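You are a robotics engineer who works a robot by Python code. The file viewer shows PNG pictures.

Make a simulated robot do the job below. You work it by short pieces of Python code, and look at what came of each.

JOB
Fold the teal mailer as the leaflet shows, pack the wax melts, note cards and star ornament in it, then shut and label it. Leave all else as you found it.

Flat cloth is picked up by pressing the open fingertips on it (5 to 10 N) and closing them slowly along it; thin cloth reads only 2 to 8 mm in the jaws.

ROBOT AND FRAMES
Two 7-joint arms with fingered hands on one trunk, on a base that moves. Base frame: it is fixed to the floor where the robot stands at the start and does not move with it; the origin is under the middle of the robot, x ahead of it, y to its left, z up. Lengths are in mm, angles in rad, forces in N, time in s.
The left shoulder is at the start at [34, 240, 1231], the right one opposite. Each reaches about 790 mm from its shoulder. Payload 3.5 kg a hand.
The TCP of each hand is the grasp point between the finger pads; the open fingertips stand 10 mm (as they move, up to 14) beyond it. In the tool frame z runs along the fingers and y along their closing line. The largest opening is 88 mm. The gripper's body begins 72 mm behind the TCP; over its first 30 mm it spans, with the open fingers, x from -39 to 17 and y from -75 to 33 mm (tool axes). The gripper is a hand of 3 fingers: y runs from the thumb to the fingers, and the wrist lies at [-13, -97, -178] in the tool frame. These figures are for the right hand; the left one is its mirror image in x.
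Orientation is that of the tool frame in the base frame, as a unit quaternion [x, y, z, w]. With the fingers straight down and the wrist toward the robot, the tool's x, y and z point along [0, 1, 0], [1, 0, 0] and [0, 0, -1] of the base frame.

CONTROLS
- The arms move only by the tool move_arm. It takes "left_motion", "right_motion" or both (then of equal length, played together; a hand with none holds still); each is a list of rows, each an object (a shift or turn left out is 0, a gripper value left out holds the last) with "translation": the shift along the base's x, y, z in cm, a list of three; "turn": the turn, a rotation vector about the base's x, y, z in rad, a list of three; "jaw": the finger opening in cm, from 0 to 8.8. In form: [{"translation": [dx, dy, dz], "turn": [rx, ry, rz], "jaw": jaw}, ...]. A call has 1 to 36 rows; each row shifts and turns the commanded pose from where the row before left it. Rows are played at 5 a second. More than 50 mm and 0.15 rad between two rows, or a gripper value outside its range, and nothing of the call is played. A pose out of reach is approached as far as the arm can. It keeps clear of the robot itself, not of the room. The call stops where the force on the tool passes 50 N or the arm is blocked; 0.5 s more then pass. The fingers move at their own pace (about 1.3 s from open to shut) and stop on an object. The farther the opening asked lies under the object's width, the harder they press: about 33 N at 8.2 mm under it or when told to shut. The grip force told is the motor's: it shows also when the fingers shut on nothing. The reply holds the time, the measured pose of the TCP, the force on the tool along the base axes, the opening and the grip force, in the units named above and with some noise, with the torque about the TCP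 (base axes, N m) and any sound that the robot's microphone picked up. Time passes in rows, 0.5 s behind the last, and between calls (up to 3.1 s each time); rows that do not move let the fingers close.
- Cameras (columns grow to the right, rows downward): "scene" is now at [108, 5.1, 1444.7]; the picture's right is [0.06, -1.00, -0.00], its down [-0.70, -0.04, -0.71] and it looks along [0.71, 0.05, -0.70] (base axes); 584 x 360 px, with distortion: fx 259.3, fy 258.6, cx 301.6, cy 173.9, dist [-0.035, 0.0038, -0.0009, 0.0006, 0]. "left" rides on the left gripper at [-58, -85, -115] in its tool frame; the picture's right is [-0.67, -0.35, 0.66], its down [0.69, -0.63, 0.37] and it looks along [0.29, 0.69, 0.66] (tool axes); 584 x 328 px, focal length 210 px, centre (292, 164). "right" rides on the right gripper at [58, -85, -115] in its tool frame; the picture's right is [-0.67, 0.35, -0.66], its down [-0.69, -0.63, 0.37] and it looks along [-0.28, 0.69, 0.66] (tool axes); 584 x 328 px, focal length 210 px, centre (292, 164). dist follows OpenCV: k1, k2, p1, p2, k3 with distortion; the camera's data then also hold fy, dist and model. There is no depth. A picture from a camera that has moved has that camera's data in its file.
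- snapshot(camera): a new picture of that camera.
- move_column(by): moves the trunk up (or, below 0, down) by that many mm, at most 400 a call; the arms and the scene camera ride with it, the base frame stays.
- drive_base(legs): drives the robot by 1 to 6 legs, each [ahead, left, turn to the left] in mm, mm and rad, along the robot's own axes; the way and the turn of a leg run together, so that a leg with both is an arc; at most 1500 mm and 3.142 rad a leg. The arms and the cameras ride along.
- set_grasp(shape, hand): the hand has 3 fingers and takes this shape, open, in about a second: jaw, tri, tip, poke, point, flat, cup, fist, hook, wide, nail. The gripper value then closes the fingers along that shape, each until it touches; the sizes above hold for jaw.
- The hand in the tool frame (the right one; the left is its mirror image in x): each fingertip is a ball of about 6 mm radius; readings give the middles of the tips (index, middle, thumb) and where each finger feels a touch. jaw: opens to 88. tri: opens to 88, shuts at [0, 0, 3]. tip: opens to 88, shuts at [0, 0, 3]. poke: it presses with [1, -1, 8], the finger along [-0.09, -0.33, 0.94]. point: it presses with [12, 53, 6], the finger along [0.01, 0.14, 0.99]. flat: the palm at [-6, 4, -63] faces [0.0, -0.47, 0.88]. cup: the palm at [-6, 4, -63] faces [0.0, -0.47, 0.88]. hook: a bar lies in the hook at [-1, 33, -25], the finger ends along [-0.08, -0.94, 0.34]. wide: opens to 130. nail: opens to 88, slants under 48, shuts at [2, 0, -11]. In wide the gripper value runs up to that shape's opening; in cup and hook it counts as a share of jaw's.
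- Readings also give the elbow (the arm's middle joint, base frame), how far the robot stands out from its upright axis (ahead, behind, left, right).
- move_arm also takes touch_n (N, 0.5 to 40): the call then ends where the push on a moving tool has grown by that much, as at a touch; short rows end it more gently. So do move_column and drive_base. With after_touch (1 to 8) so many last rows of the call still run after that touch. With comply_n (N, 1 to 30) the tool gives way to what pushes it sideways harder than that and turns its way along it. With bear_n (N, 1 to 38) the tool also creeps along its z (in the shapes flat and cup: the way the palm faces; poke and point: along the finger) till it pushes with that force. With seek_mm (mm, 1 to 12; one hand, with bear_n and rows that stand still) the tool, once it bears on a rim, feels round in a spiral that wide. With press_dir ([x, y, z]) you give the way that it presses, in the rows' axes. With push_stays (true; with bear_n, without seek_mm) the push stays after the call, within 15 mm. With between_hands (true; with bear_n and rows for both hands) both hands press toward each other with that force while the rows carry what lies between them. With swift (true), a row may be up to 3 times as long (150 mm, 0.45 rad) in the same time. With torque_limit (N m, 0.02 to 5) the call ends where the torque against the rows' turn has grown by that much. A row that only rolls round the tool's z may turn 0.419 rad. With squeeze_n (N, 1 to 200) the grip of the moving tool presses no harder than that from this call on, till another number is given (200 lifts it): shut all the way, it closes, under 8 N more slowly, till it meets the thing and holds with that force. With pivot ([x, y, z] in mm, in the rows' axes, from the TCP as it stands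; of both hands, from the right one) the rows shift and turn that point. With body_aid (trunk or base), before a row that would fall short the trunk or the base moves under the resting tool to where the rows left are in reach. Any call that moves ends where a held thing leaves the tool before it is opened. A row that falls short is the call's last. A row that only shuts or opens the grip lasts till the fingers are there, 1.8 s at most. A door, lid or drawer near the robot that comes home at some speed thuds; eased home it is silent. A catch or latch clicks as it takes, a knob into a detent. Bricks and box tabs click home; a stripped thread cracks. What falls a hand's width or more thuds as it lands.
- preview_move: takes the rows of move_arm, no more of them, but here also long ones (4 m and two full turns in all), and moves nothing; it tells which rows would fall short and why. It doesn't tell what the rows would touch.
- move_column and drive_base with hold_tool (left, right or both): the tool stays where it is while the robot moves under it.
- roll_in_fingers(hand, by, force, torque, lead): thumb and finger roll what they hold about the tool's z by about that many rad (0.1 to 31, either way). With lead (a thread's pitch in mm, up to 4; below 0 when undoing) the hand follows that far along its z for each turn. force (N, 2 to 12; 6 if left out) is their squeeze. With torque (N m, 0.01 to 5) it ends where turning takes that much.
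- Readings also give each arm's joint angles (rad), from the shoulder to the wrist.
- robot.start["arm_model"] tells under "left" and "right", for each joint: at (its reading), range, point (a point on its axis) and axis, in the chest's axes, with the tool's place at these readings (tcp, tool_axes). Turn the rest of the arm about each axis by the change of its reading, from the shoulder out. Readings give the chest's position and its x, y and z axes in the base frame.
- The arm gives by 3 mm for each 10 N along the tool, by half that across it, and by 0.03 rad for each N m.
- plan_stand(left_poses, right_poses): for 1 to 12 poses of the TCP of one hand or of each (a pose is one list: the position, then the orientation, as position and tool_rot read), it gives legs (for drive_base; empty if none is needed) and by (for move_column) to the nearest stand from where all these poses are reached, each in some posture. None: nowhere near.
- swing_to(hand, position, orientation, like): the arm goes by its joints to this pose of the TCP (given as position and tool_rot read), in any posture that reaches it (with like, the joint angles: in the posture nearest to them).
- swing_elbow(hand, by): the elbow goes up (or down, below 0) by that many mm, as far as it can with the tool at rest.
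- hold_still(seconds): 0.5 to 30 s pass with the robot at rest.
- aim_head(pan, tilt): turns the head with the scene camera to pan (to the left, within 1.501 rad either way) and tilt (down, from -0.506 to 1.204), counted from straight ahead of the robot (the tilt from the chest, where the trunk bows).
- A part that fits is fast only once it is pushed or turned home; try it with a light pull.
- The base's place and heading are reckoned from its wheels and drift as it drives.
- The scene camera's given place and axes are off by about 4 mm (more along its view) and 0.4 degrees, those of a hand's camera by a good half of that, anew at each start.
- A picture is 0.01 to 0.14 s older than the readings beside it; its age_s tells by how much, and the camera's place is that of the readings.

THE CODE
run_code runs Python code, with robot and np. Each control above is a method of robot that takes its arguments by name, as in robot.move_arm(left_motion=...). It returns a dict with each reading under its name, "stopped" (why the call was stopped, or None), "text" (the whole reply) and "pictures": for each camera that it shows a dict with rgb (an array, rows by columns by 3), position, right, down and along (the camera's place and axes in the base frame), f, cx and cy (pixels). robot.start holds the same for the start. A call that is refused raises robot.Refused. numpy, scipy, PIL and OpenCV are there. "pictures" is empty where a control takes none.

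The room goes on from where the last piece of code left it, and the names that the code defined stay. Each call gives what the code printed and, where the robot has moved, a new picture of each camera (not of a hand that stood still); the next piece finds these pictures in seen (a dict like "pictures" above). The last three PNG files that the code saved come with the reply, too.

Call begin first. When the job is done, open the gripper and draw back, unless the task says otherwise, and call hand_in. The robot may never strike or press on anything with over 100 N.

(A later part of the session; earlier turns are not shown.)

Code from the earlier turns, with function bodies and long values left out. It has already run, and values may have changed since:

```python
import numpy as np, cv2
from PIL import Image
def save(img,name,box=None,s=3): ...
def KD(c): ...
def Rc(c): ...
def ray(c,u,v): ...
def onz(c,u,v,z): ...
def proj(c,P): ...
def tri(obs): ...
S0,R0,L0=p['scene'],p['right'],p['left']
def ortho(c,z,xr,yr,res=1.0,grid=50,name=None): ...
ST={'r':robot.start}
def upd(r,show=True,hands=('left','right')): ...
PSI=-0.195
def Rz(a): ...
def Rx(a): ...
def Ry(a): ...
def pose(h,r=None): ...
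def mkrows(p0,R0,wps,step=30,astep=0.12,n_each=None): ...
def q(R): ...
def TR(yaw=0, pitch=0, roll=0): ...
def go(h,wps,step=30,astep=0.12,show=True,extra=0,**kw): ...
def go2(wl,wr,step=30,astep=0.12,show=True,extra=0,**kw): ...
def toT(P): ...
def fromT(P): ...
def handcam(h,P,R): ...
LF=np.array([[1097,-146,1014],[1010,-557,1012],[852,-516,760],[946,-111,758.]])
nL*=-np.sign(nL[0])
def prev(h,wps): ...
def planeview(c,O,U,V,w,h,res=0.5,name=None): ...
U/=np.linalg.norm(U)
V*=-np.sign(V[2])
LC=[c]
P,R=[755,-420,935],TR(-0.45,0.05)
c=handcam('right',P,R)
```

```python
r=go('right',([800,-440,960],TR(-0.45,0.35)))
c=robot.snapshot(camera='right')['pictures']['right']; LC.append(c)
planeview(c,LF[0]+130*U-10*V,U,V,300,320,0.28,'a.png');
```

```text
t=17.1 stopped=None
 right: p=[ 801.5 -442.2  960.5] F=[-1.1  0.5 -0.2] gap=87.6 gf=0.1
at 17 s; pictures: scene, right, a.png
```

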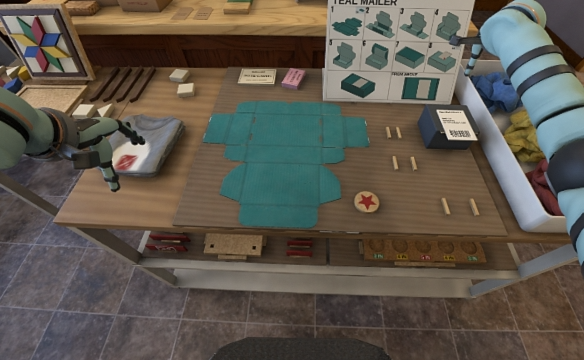

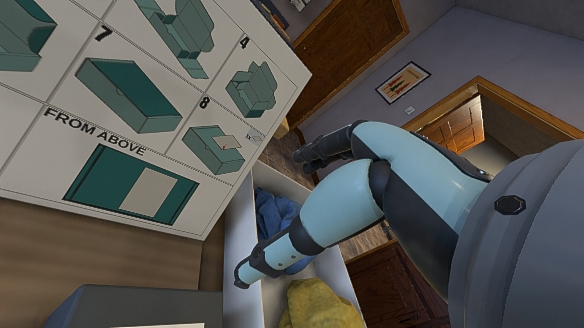

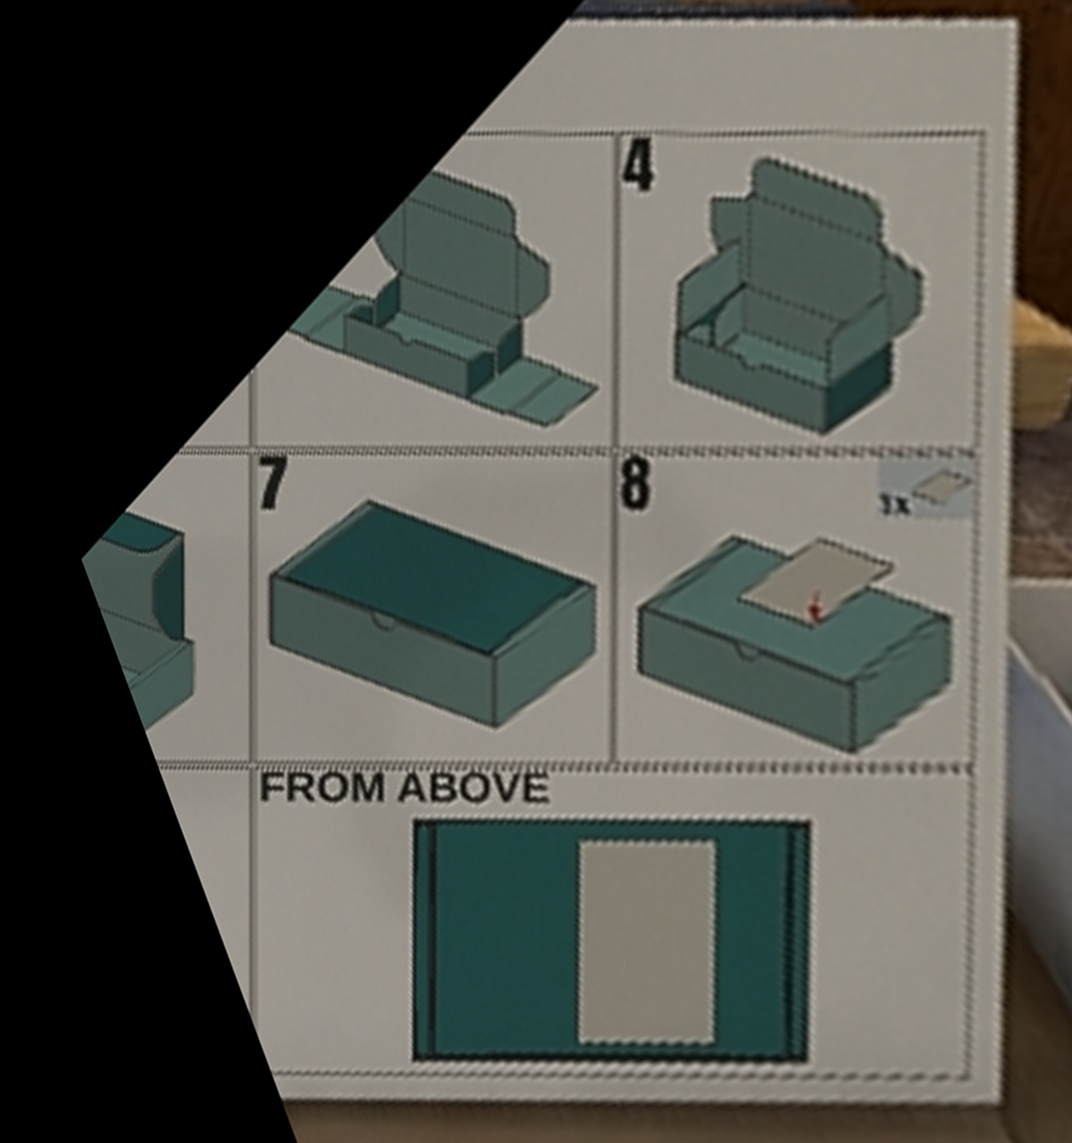

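```python
def snap(cam): return robot.snapshot(camera=cam)['pictures'][cam]
def orthoT(c,z,xr,yr,res=0.5,grid=20,name=None):
    xs=np.arange(xr[1],xr[0],-res); ys=np.arange(yr[1],yr[0],-res)
    X,Y=np.meshgrid(xs,ys,indexing='ij')
    P=np.stack([X.ravel(),Y.ravel(),np.full(X.size,z)],1)@Rz(PSI).T
    uv=proj(c,P).astype(np.float32)
    im=cv2.remap(c['rgb'],uv[:,0].reshape(X.shape),uv[:,1].reshape(X.shape),cv2.INTER_CUBIC)
    im=np.ascontiguousarray(im)
    if grid:
        ov=im.copy()
        gx=np.arange(np.ceil(xr[0]/grid)*grid,xr[1],grid); gy=np.arange(np.ceil(yr[0]/grid)*grid,yr[1],grid)
        for x in gx:
            r=int(round((xr[1]-x)/res)); cv2.line(ov,(0,r),(im.shape[1],r),(255,255,0),1)
        for y in gy:
            cc=int(round((yr[1]-y)/res)); cv2.line(ov,(cc,0),(cc,im.shape[0]),(255,255,0),1)
        im=cv2.addWeighted(im,0.82,ov,0.18,0)
        for x in gx: cv2.putText(im,str(int(x)),(2,int(round((xr[1]-x)/res))+4),0,0.4,(255,255,255),1)
        for y in gy: cv2.putText(im,str(int(y)),(int(round((yr[1]-y)/res))-10,12),0,0.4,(255,255,255),1)
    if name: Image.fromarray(im).save(name)
    return im
r=go('right',([690,-480,930],TR(0,0.0)))
c=snap('right'); LB=[c]
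save(c['rgb'],'a.png',None,2)
S4=snap('scene')
orthoT(S4,757,(450,1150),(-400,500),0.7,50,'b.png');
```

```text
t=18.5 stopped=None
 right: p=[ 689.6 -480.7  930.5] F=[-0.2 -0.2  0.3] gap=87.6 gf=0.1
at 19 s; pictures: scene, right, a.png, b.png
```

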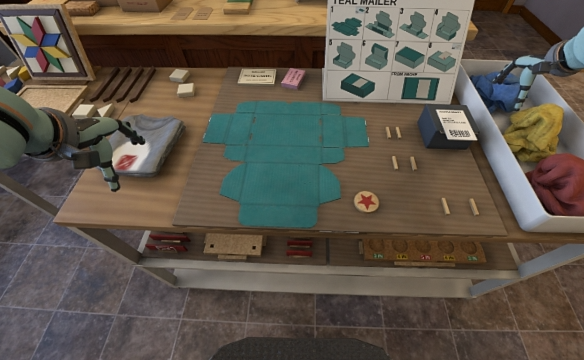

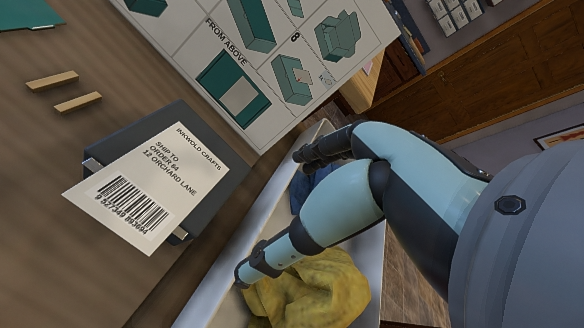

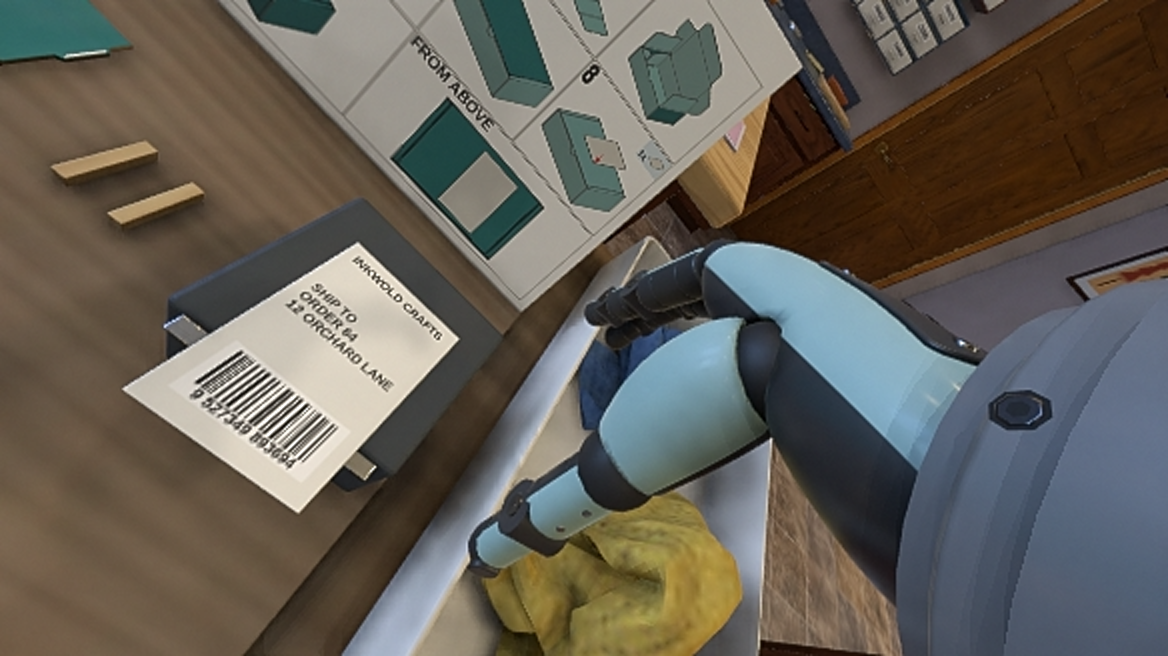

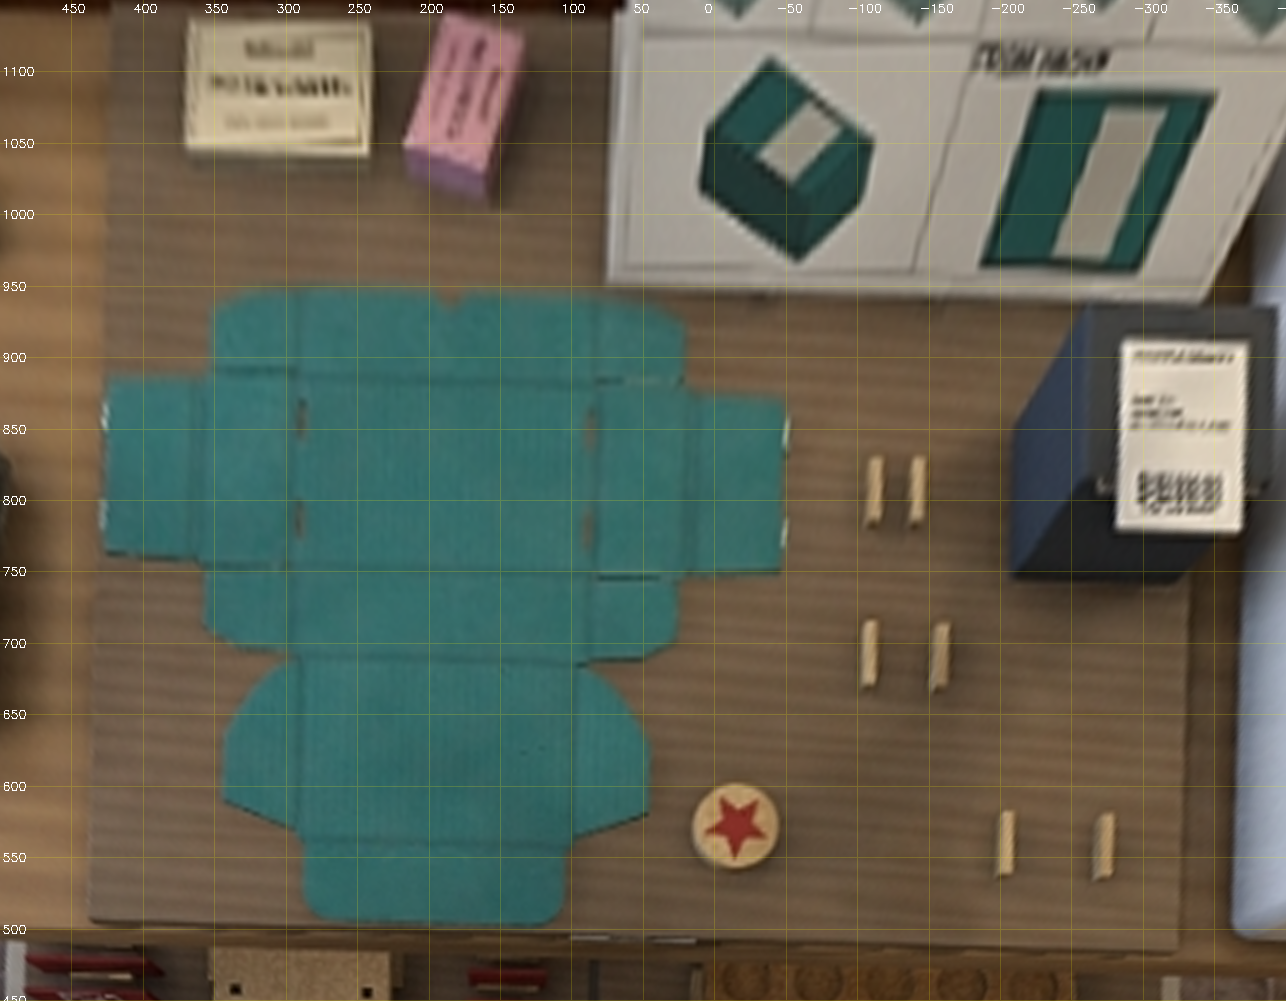

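```python
PSI=-0.219
def T(x,y,z): return fromT([x,y,z])
def st(h):
    P,R=pose(h); return toT(P)
r=go2([(T(600,480,960),TR()),(T(720,440,850),TR(-0.3))],[(T(680,-150,960),TR()),(T(740,-20,850),TR(0.3))])
BL1=snap('left');BR1=snap('right')
save(BL1['rgb'],'a.png',None,2.4);save(BR1['rgb'],'b.png',None,2.4)
```

```text
t=22.6 stopped=None
 left: p=[798.3 276.8 849.6] F=[ 0.1  0.  -0.8] gap=87.8 gf=0.0
 right: p=[ 715.7 -177.1  849.6] F=[-0.1  0.7 -0.4] gap=87.6 gf=0.2
at 23 s; pictures: scene, right, left, a.png, b.png
```

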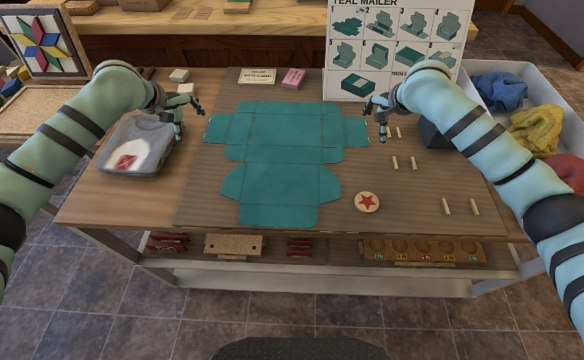

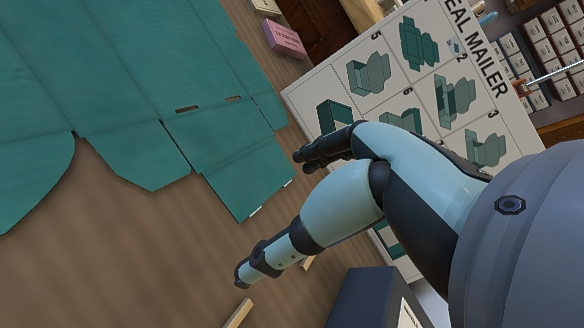

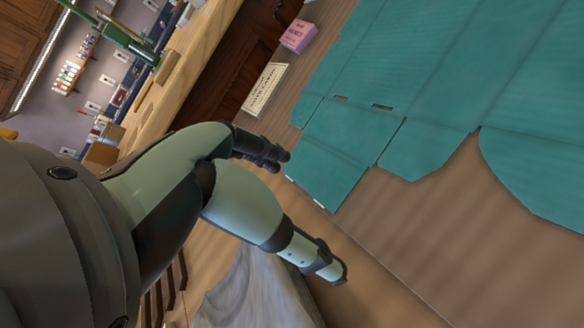

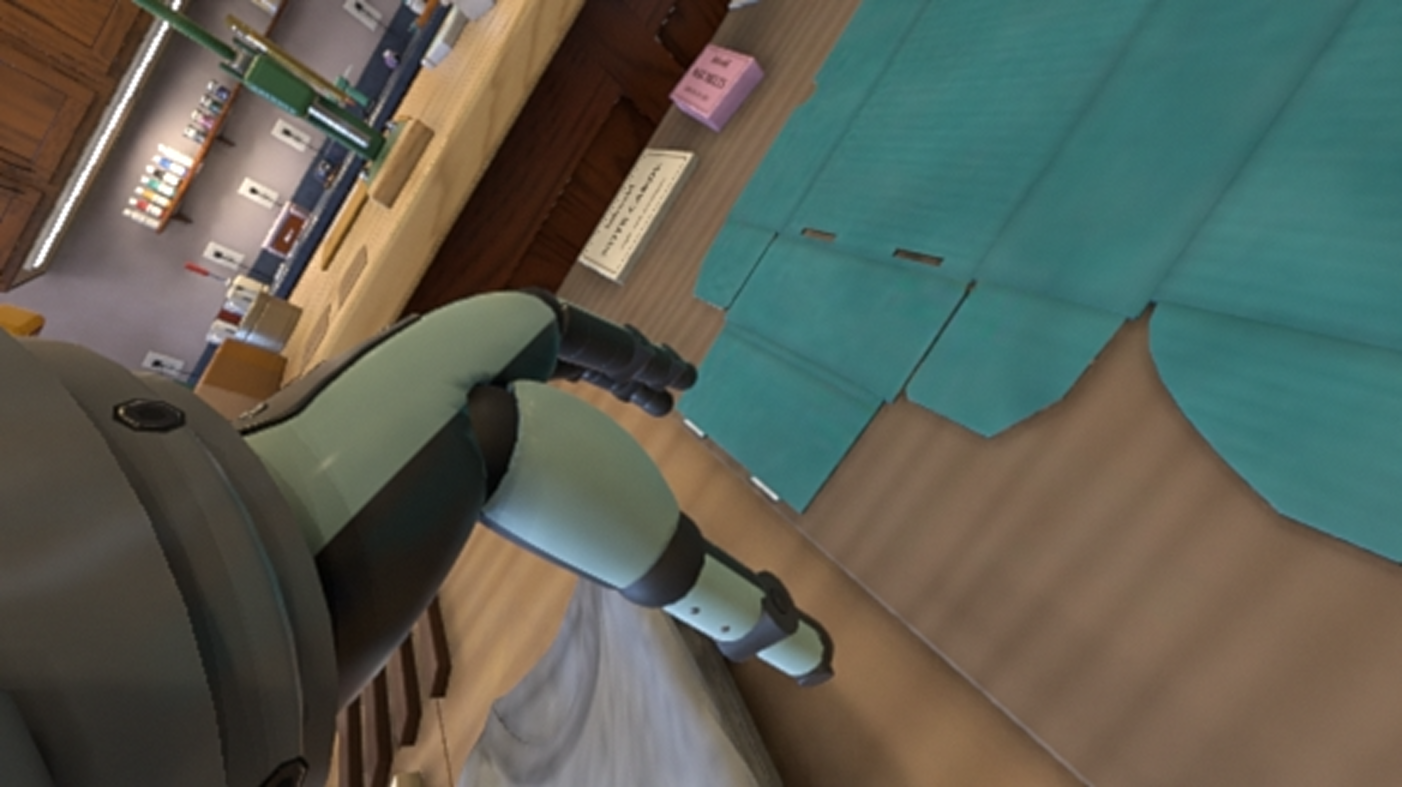

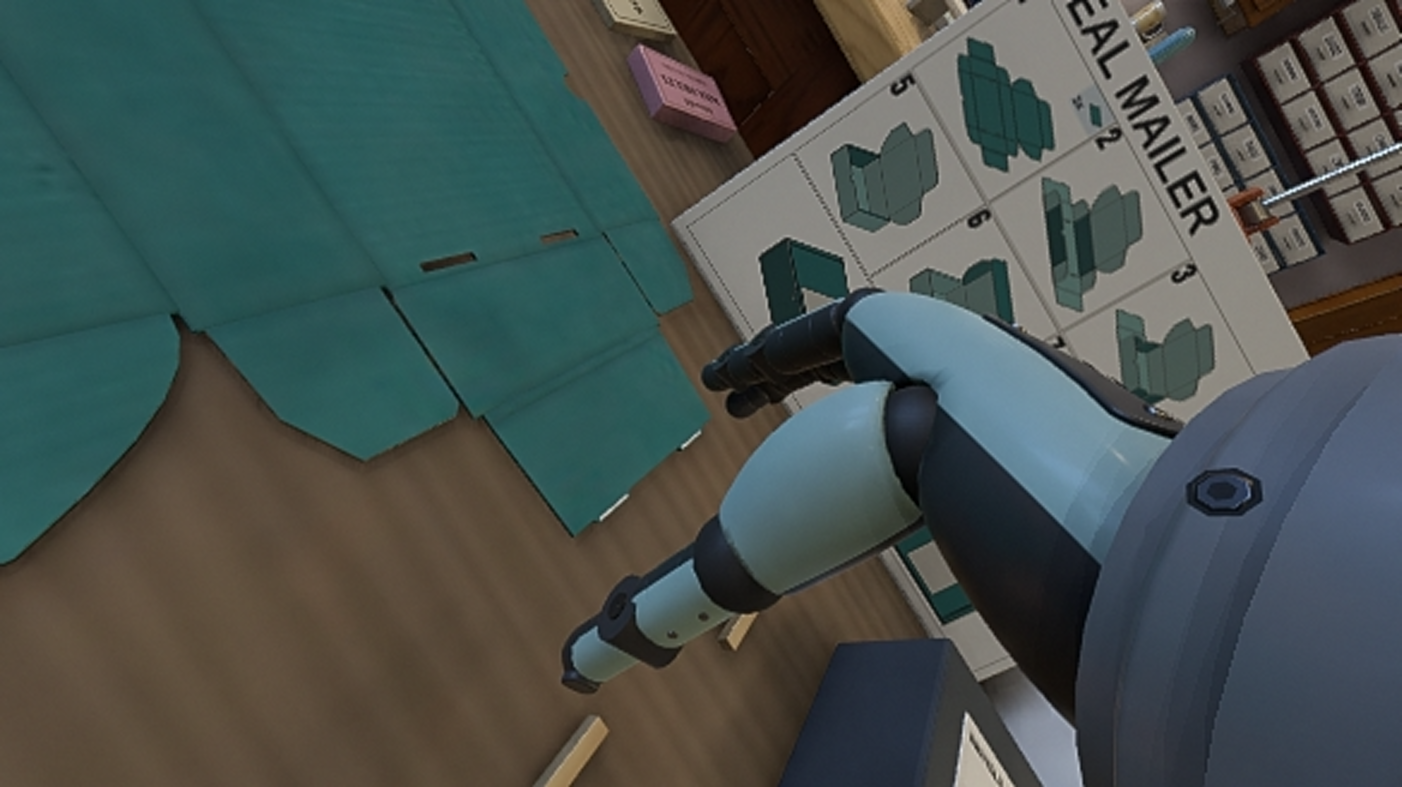

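```python
def tips(h,r=None):
    r=r or ST['r']; P,R=pose(h,r)
    return np.array([toT(P+R@np.array(t)) for t in r[h+'_fingertips']])
r=upd(robot.set_grasp(shape='nail',hand='right'))
print(r['right_fingertips'])
ims=[]
for j in (8.8,6,4.8,4,3,2,1,0):
    r=upd(robot.move_arm(right_motion=[{'jaw':j}]),False)
    print(j,r['right_finger_gap'],r['right_fingertips'])
    if j in (6,4,2,0): ims.append(r['pictures']['right']['rgb'][100:300,190:410])
save(np.vstack([np.hstack(ims[:2]),np.hstack(ims[2:])]),'a.png',None,3)
```

```text
t=23.5 stopped=None
 left: p=[798.4 276.8 849.6] F=[-1.   0.5  1.1] gap=87.8 gf=0.0
 right: p=[ 715.8 -177.1  849.5] F=[-0.7  0.5 -0.1] gap=87.6 gf=0.1
[[1.3, 49.2, 2.2], [-7.5, -1.6, -37.3], [0.1, -49.9, 0.6]]
8.8 87.7 [[1.3, 49.2, 2.2], [-6.0, -3.3, -38.7], [0.1, -49.9, 0.6]]
6 33.3 [[1.1, 22.4, -4.2], [-6.7, -2.9, -42.7], [0.8, -23.0, -3.1]]
Traceback (most recent call last):
  File "code16", line 11, in <module>
    if j in (6,4,2,0): ims.append(r['pictures']['right']['rgb'][100:300,190:410])
                                  ~~~~~~~~~~~~~^^^^^^^^^
KeyError: 'right'
at 25 s; pictures: scene, right
```

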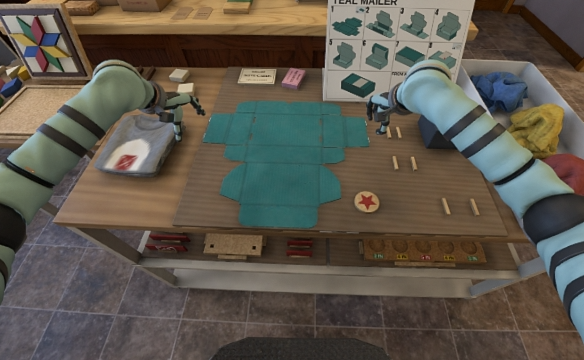

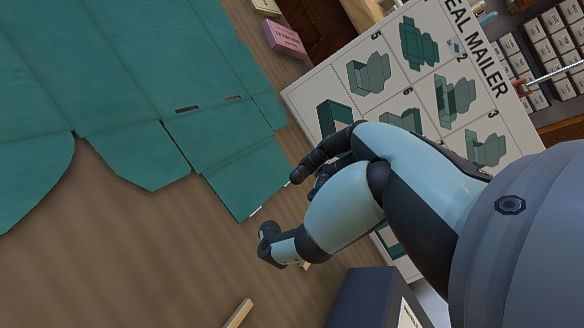

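```python
ims=[]
for j in (8,7,6,4.8,4,3,2,1,0):
    r=upd(robot.move_arm(right_motion=[{'jaw':j},{},{},{}]),False)
    print(j,r['right_finger_gap'],r['right_fingertips'])
    if j in (7,4,2,0): ims.append(snap('right')['rgb'][110:300,200:390])
save(np.vstack([np.hstack(ims[:2]),np.hstack(ims[2:])]),'a.png',None,3.5)
```

```text
8 79.8 [[0.1, 45.9, 3.2], [-7.1, -3.0, -39.5], [0.5, -46.5, 1.7]]
7 70.1 [[-0.5, 40.9, 2.0], [-7.1, -3.0, -39.5], [-0.4, -42.3, 2.5]]
6 60.0 [[0.7, 35.5, -4.0], [-7.1, -3.0, -39.5], [-1.3, -36.5, -4.2]]
4.8 47.5 [[1.2, 29.7, -11.1], [-7.1, -3.0, -39.5], [0.2, -30.2, -11.2]]
4 40.2 [[0.8, 25.8, -10.1], [-7.5, -3.4, -38.0], [0.7, -27.3, -11.3]]
3 30.4 [[0.9, 21.1, -11.0], [-6.7, -2.7, -40.2], [1.3, -22.9, -11.0]]
2 20.2 [[1.7, 16.2, -11.2], [-8.4, -3.1, -40.4], [2.4, -17.2, -12.4]]
1 9.7 [[2.1, 10.7, -11.4], [-7.7, -2.7, -39.6], [2.6, -11.1, -13.1]]
0 0.1 [[2.8, 3.0, -11.3], [-7.3, -3.4, -46.7], [2.0, -4.1, -11.2]]
at 39 s; pictures: scene, right, a.png
```

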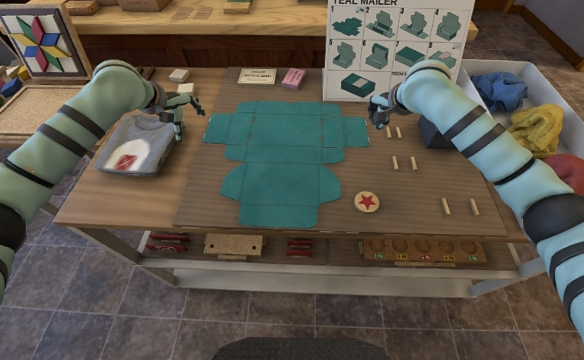

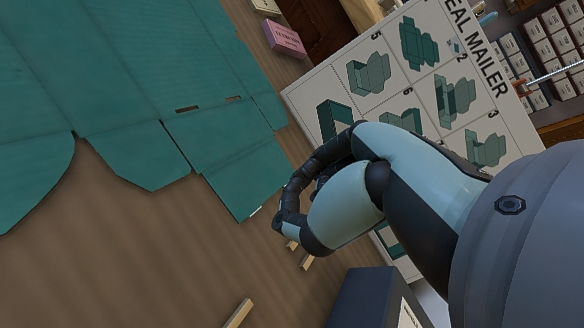

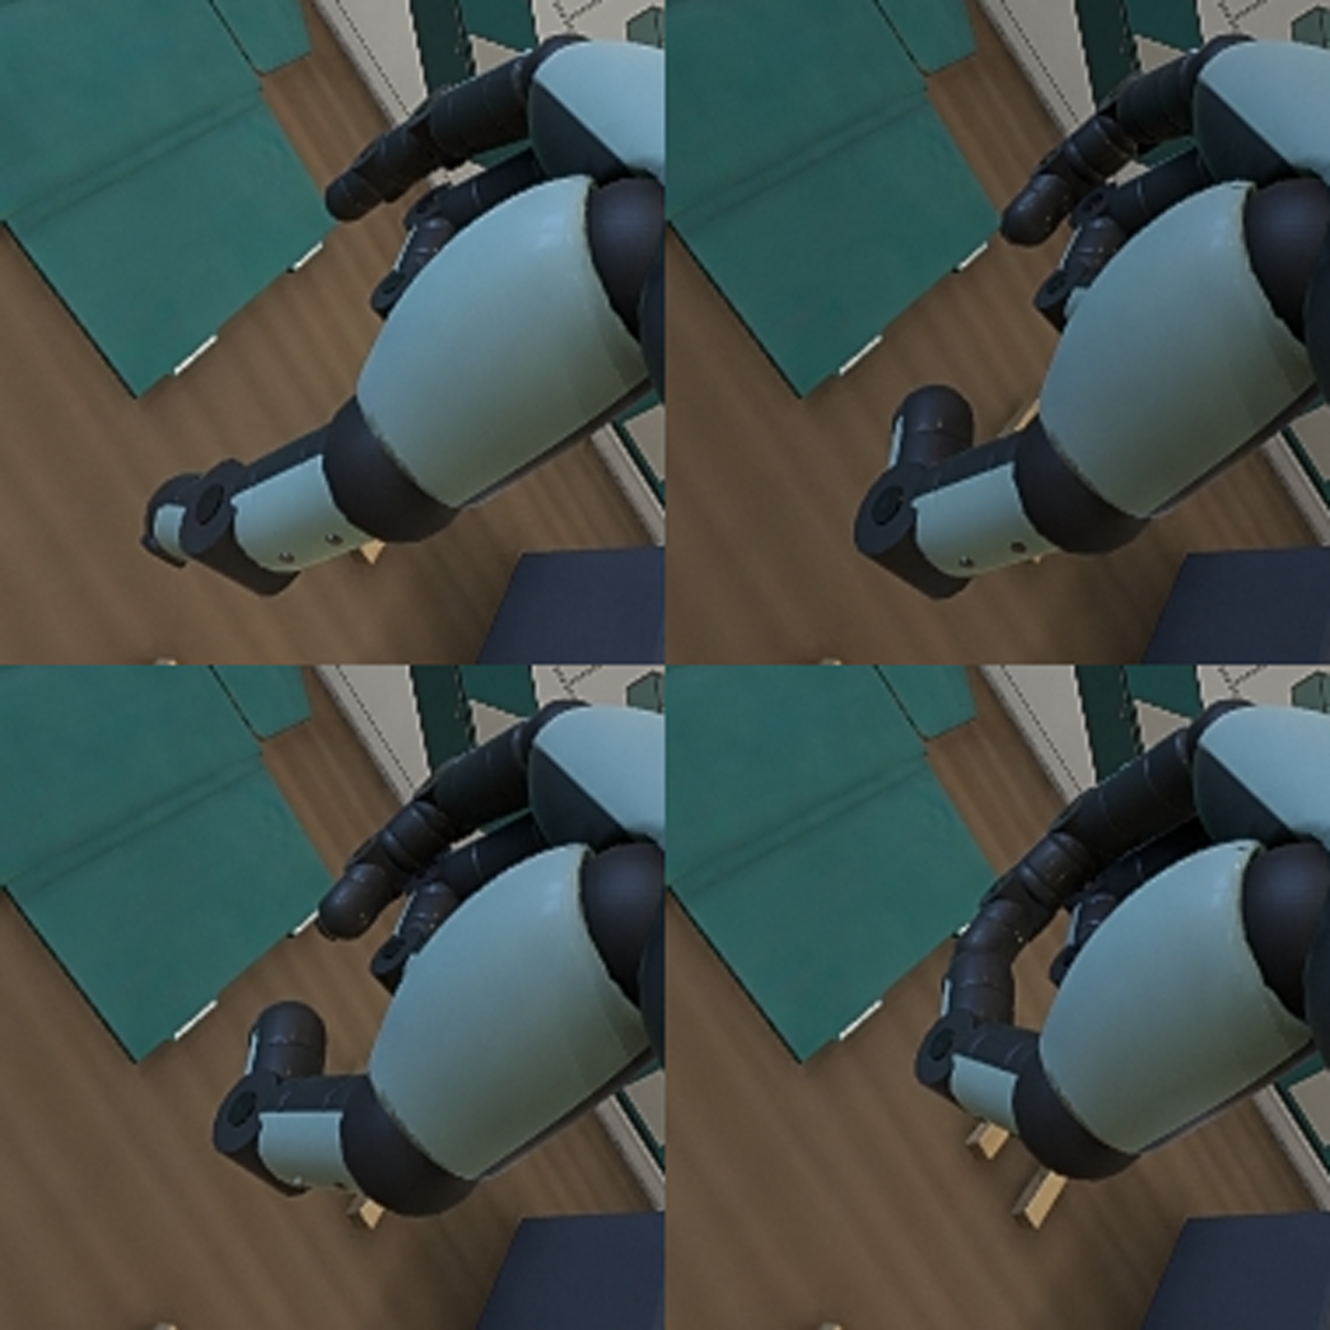

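```python
r=go('right',(T(680,-25,800),TR(0),48),extra=3)
r=go('right',(T(680,-25,740),None),touch_n=2,step=5)
print(st('right'),tips('right'),r['text'])
```

```text
t=40.1 stopped=None
 right: p=[ 659.  -173.3  799.2] F=[1.  0.4 0. ] gap=48.2 gf=0.1
t=43.2 stopped=stopped in row 12 (right hand): the force on the tool changed by as much as was asked; the commanded pose now lies on the row's line, as far along as the tool got
 right: p=[ 658.1 -170.7  745.3] F=[-0.3 -0.4  0.4] gap=48.2 gf=0.0
[679.467 -23.648 745.3  ] [[708.335 -23.128 756.481]
 [675.86  -30.063 784.888]
 [649.836 -24.176 756.417]] t: 43.2
left_position: [798.4, 276.7, 849.6]
left_tool_rot: [0.864, 0.503, -0.002, 0.004]
left_wrist_force: [0.0, 0.8, 0.0]
left_moment: [0.04, -0.02, 0.0]
left_finger_gap: 87.8
left_gripper_force: 0.1
left_shape: jaw
left_fingertips: [[-5.2, 49.1, 2.2], [9.0, 50.3, 2.5], [0.4, -50.3, 1.3]]
left_joint angles: [0.97, 0.915, -0.546, 1.391, 1.398, -1.286, 0.499]
left_elbow: [474.1, 485.0, 993.7]
right_position: [658.1, -170.7, 745.3]
right_tool_rot: [0.78, 0.626, 0.001, 0.001]
right_wrist_force: [-0.3, -0.4, 0.4]
right_moment: [0.04, 0.01, 0.02]
right_finger_gap: 48.2
right_gripper_force: 0.0
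right_shape: nail
right_fingertips: [[0.5, 28.9, -11.1], [-6.4, -3.5, -39.6], [-0.5, -29.6, -11.2]]
right_joint angles: [0.803, 0.656, -0.675, 1.602, 0.817, -1.457, 1.288]
right_elbow: [305.1, -303.0, 913.4]
right joints allow a turn about the tool's z of: [1.92, -1.92]
trunk travel left (down, up): [-187.0, 267.0]
robot x, y, heading: [106.3, 115.0, -0.185]
stands out: [715.0, 261.0, 505.0, 454.0]
chest position: [140.2, 112.8, 1107.3]
chest axes: [[0.9642, -0.1829, -0.192], [0.1863, 0.9825, -0.0004], [0.1887, -0.0354, 0.9814]]
head pan, tilt: [0.0, 0.75]
stopped in row 12 (right hand): the force on the tool changed by as much as was asked; the commanded pose now lies on the row's line, as far along as the tool got
at 43 s; pictures: scene, right
```

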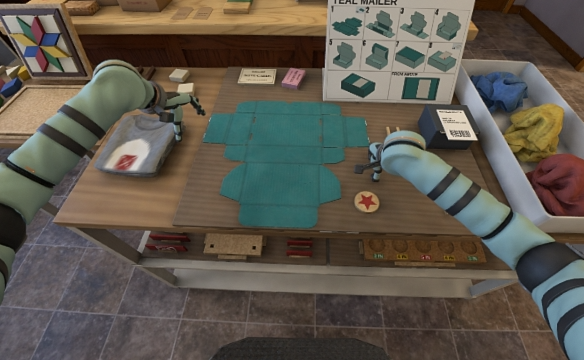

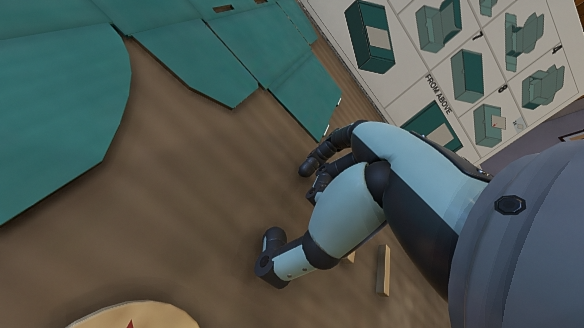

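```python
r=upd(robot.move_arm(right_motion=[{}]*5,bear_n=3),True,('right',))
print(tips('right')); print([l for l in r['text'].split('\n') if 'touch' in l or 'mean' in l])
BR2=snap('right')
save(BR2['rgb'],'a.png',(0,0,360,230),4)
r=go('right',(T(680,-25,790),None))
```

```text
t=44.5 stopped=None
 right: p=[ 657.8 -171.   744.9] F=[-0.6 -0.6  3.6] gap=47.8 gf=0.0
[[708.121 -23.469 756.044]
 [675.682 -30.36  784.502]
 [649.622 -24.516 756.054]]
['left_mean force: [0.11, 0.03, 0.0]', 'right_mean force: [0.02, -0.24, 2.67]', 'right_touch: [-, -, [-3.7, -26.8, -4.2]]']
t=45.5 stopped=None
 right: p=[ 658.  -172.8  789. ] F=[-0.6  0.3 -0.3] gap=48.0 gf=0.1
at 46 s; pictures: scene, right, a.png
```

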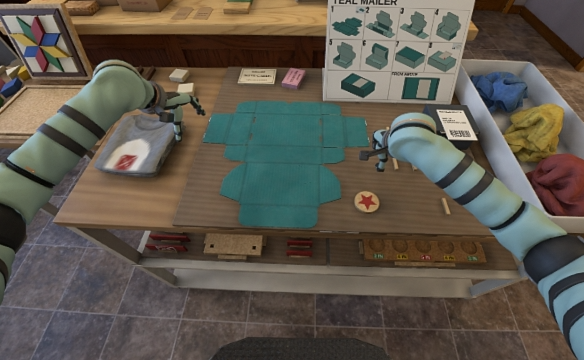

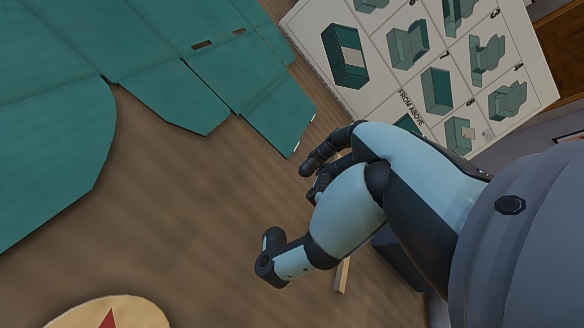

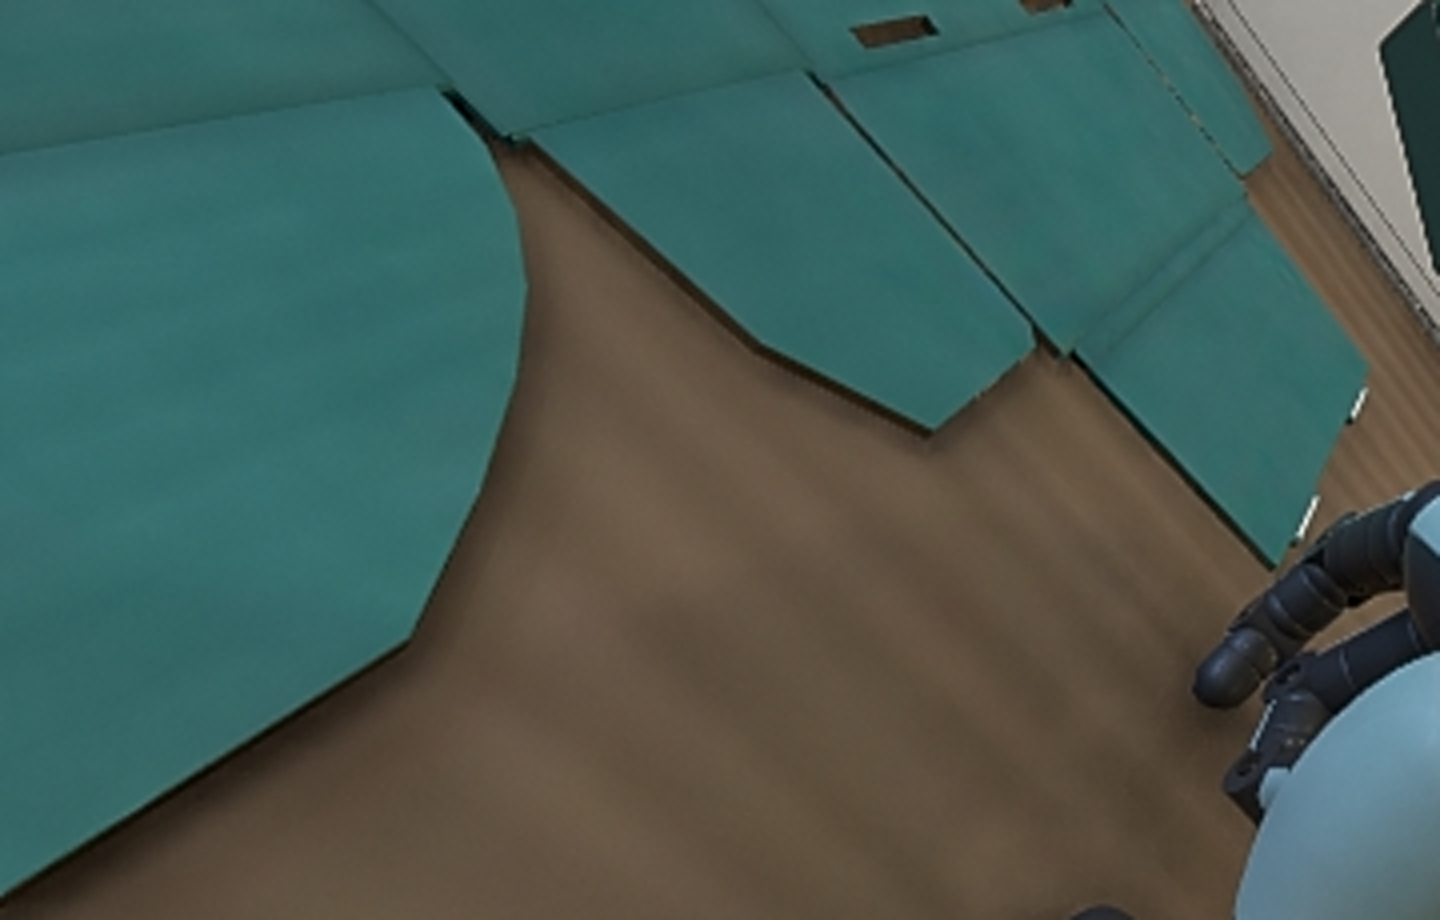

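```python
BR3=seen['right']; ZT=749.0
def tp(obs):
    P,e=tri(obs); return toT(P).round(1),np.round(e,1)
for nm,a,b in [('ear corner',(932,430),(366,459)),('ear mid',(760,342),(279,419)),('ear outer',(1033,343),(458,411)),('lid flap',(411,638),(8,562)),('inner near',(1277,563),(577,533)),('inner far',(1368,370),(709,418)),('slot a',(850,30),(420,263)),('slot b',(928,15),(472,253)),('lid hinge',(440,90),(173,314)),('wall hinge',(806,71),(383,287)),('roll',(1073,350),(483,414)),('front ear',(1271,153),(693,297))]:
    print(nm,*tp([(BR2,a[0]/4,a[1]/4),(BR1,b[0]/2.4,b[1]/2.4)]))
orthoT(BR1,752,(560,960),(-60,300),0.35,20,'a.png');
orthoT(BL1,752,(560,960),(120,480),0.35,20,'b.png');
```

```text
ear corner [703.7  45.7 751.7] [0.6 0.6]
ear mid [688.8  70.4 753.5] [0.7 0.7]
ear outer [742.6  46.7 751.5] [0.8 0.8]
lid flap [626.1  60.6 756.7] [0.7 0.7]
inner near [756.2 -26.3 751.4] [0.4 0.4]
inner far [873.5 -25.8 751.5] [0.9 0.9]
slot a [766.7 113.8 752. ] [0.8 0.8]
slot b [791.8 112.4 753.8] [0.6 0.6]
lid hinge [682.5 115.6 751.8] [0.5 0.5]
wall hinge [746.1 107.6 751.9] [0.4 0.4]
roll [750.8  40.7 752. ] [0.9 0.9]
front ear [930.4  47.  749.4] [1.2 1.2]
at 46 s; pictures: a.png, b.png
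```

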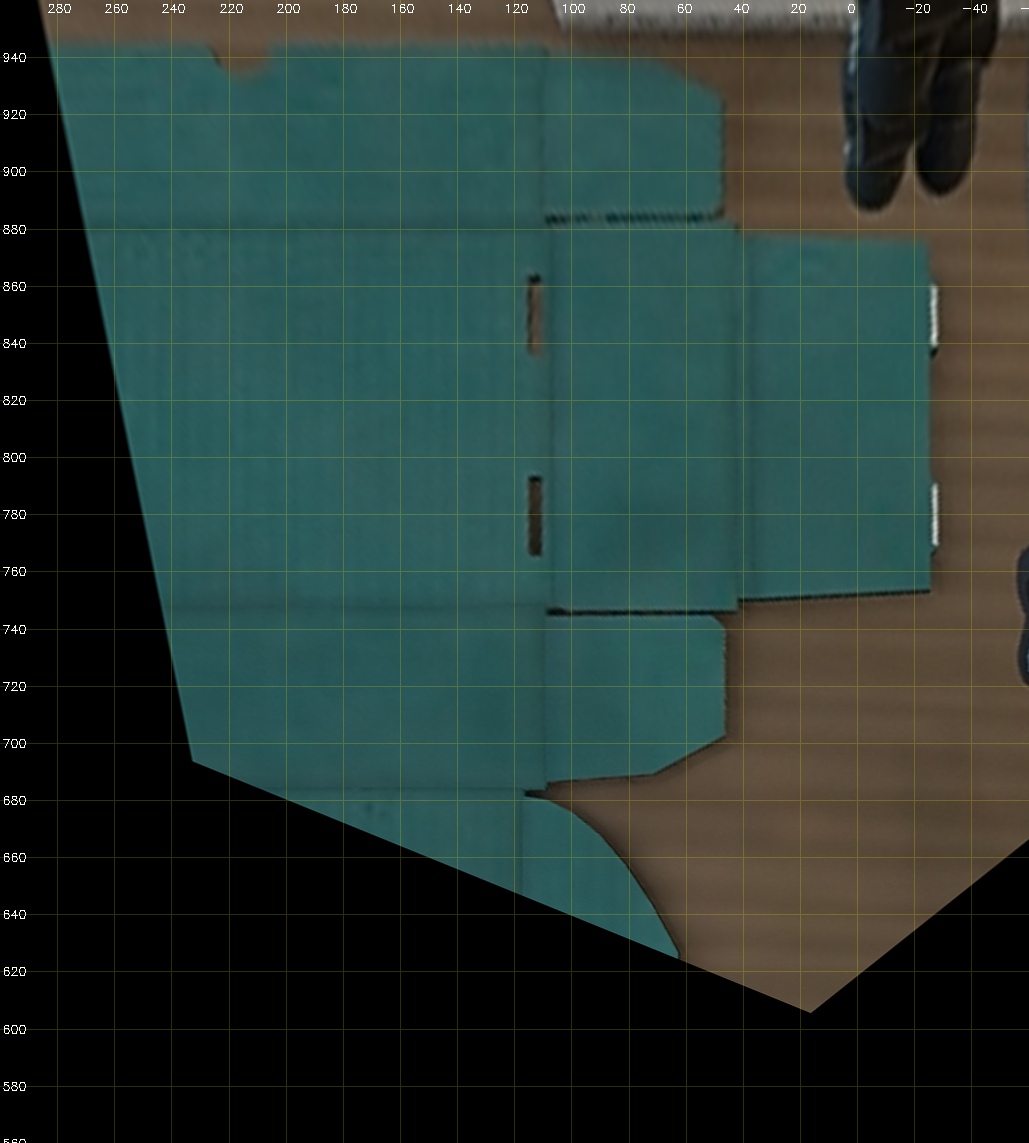

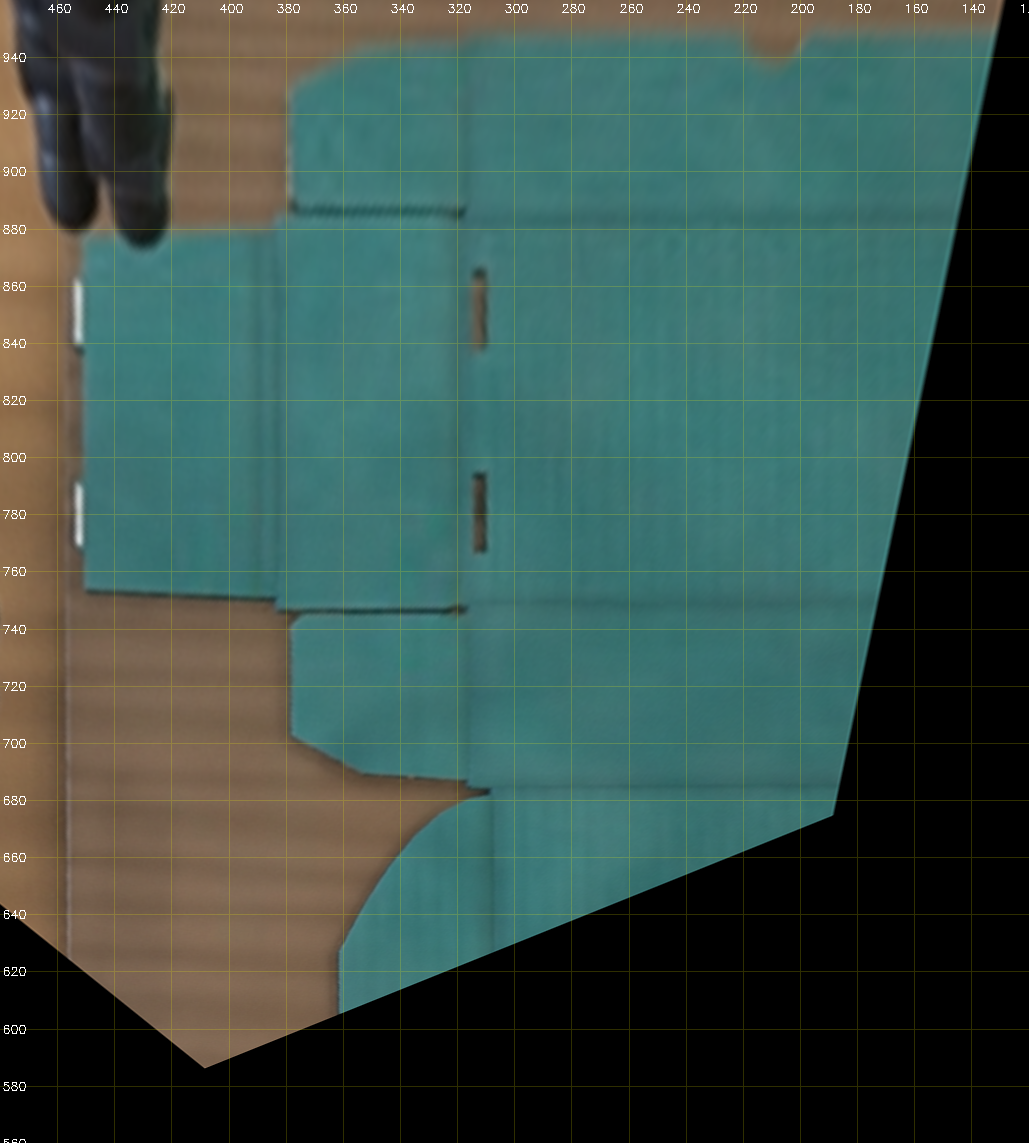

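```python
def axT(x=None,y=None,z=None):
    n=lambda v: np.array(v,float)/np.linalg.norm(v)
    if x is None:
        z=n(z); y=n(np.array(y)-z*np.dot(y,z)); x=np.cross(y,z)
    elif y is None:
        z=n(z); x=n(np.array(x)-z*np.dot(x,z)); y=np.cross(z,x)
    else:
        x=n(x); y=n(np.array(y)-x*np.dot(y,x)); z=np.cross(x,y)
    return Rz(PSI)@np.array([x,y,z]).T
print(toT(seen['scene']['position']))
Rv=axT(x=[-0.8,0.0,0.6],z=[0.05,0.8,0.05])
w=[(T(620,-25,950),TR(0.3,0.2)),(T(470,190,1080),Rv)]
print(prev('right',w))
```

```text
[ 254.91   145.352 1300.3  ]
every row is in reach
right fingertips at the last pose, as now bent (base frame): [[515.0, 66.0, 1103.0], [493.0, 44.0, 1071.0], [481.0, 79.0, 1056.0]]
at 46 s; pictures: scene
```

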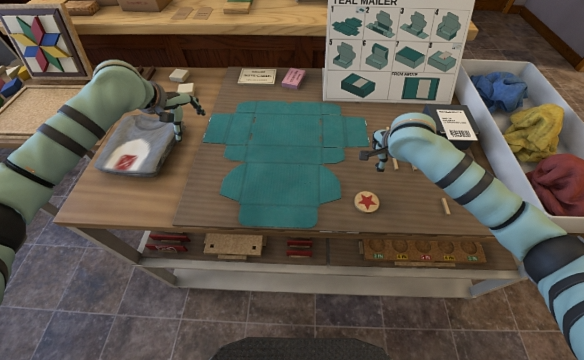

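```python
r=go('right',w)
def sideview(c,h,label):
    P,R=pose(h)
    im=planeview(c,P+R@np.array([0,110,30]),-R[:,2],-R[:,1],220,240,0.5)
    im=np.ascontiguousarray(im); ov=im.copy()
    for z in range(20,-190,-20): cv2.line(ov,(int((30-z)*2),0),(int((30-z)*2),480),(255,255,0) if z else (255,0,0),1)
    for y in range(100,-130,-20): cv2.line(ov,(0,int((110-y)*2)),(440,int((110-y)*2)),(255,255,0) if y else (255,0,0),1)
    im=cv2.addWeighted(im,0.7,ov,0.3,0); cv2.putText(im,label,(5,15),0,0.6,(255,255,255),2)
    return im
ims=[]
for sh,j in [('nail',4.8),('nail',0),('nail',8.8),('jaw',8.8),('jaw',0),('tip',0),('poke',None),('point',None),('flat',None),('hook',None),('wide',None),('cup',None)]:
    if ST['r']['right_shape']!=sh: r=upd(robot.set_grasp(shape=sh,hand='right'),False)
    r=upd(robot.move_arm(right_motion=([{'jaw':j}] if j is not None else [])+[{}]*5),False)
    print(sh,j,r['right_finger_gap'],r['right_fingertips'])
    ims.append(sideview(snap('scene'),'right',f'{sh} {j}'))
Image.fromarray(np.vstack([np.hstack(ims[:3]),np.hstack(ims[3:6])])).save('a.png')
Image.fromarray(np.vstack([np.hstack(ims[6:9]),np.hstack(ims[9:12])])).save('b.png')
```

```text
t=50.5 stopped=None
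 right: p=[ 501.7   83.8 1079.8] F=[0.6 0.3 0.3] gap=47.9 gf=0.1
nail 4.8 47.9 [[0.5, 28.9, -11.1], [-6.4, -3.5, -39.6], [-0.3, -30.0, -11.6]]
nail 0 0.0 [[3.7, 2.1, -11.0], [-7.5, -2.7, -47.0], [1.4, -5.4, -12.2]]
nail 8.8 83.3 [[0.8, 48.7, 2.2], [-7.1, -3.4, -38.4], [-0.1, -49.5, 1.1]]
jaw 8.8 81.4 [[4.7, 50.3, 2.1], [-8.8, 49.6, 3.1], [0.3, -51.1, 1.6]]
jaw 0 0.0 [[5.4, -2.6, 1.9], [-8.8, 0.4, 2.5], [-1.2, 1.4, 0.6]]
tip 0 0.0 [[5.3, -17.8, -6.3], [-7.5, 1.1, -43.3], [-2.7, 10.9, -5.3]]
poke None 0.0 [[1.8, 0.6, 2.9], [-8.1, -3.4, -38.6], [4.3, -2.7, -34.0]]
point None 0.0 [[11.5, 48.7, 1.7], [-7.5, -6.8, -48.1], [14.9, 26.2, -21.3]]
flat None 0.0 [[8.9, 77.4, -16.7], [-8.8, 89.4, -16.8], [34.5, 47.6, -40.0]]
hook None 40.0 [[7.3, 28.1, -14.5], [-9.2, 30.5, -8.7], [40.8, 41.2, -35.3]]
wide None 129.8 [[5.0, 69.8, -11.7], [-9.2, 70.8, -11.1], [-1.0, -70.5, -13.0]]
cup None 59.7 [[16.1, 82.2, -24.5], [-8.6, 92.6, -20.0], [45.6, 34.3, -29.1]]
at 88 s; pictures: scene, right, a.png, b.png
```

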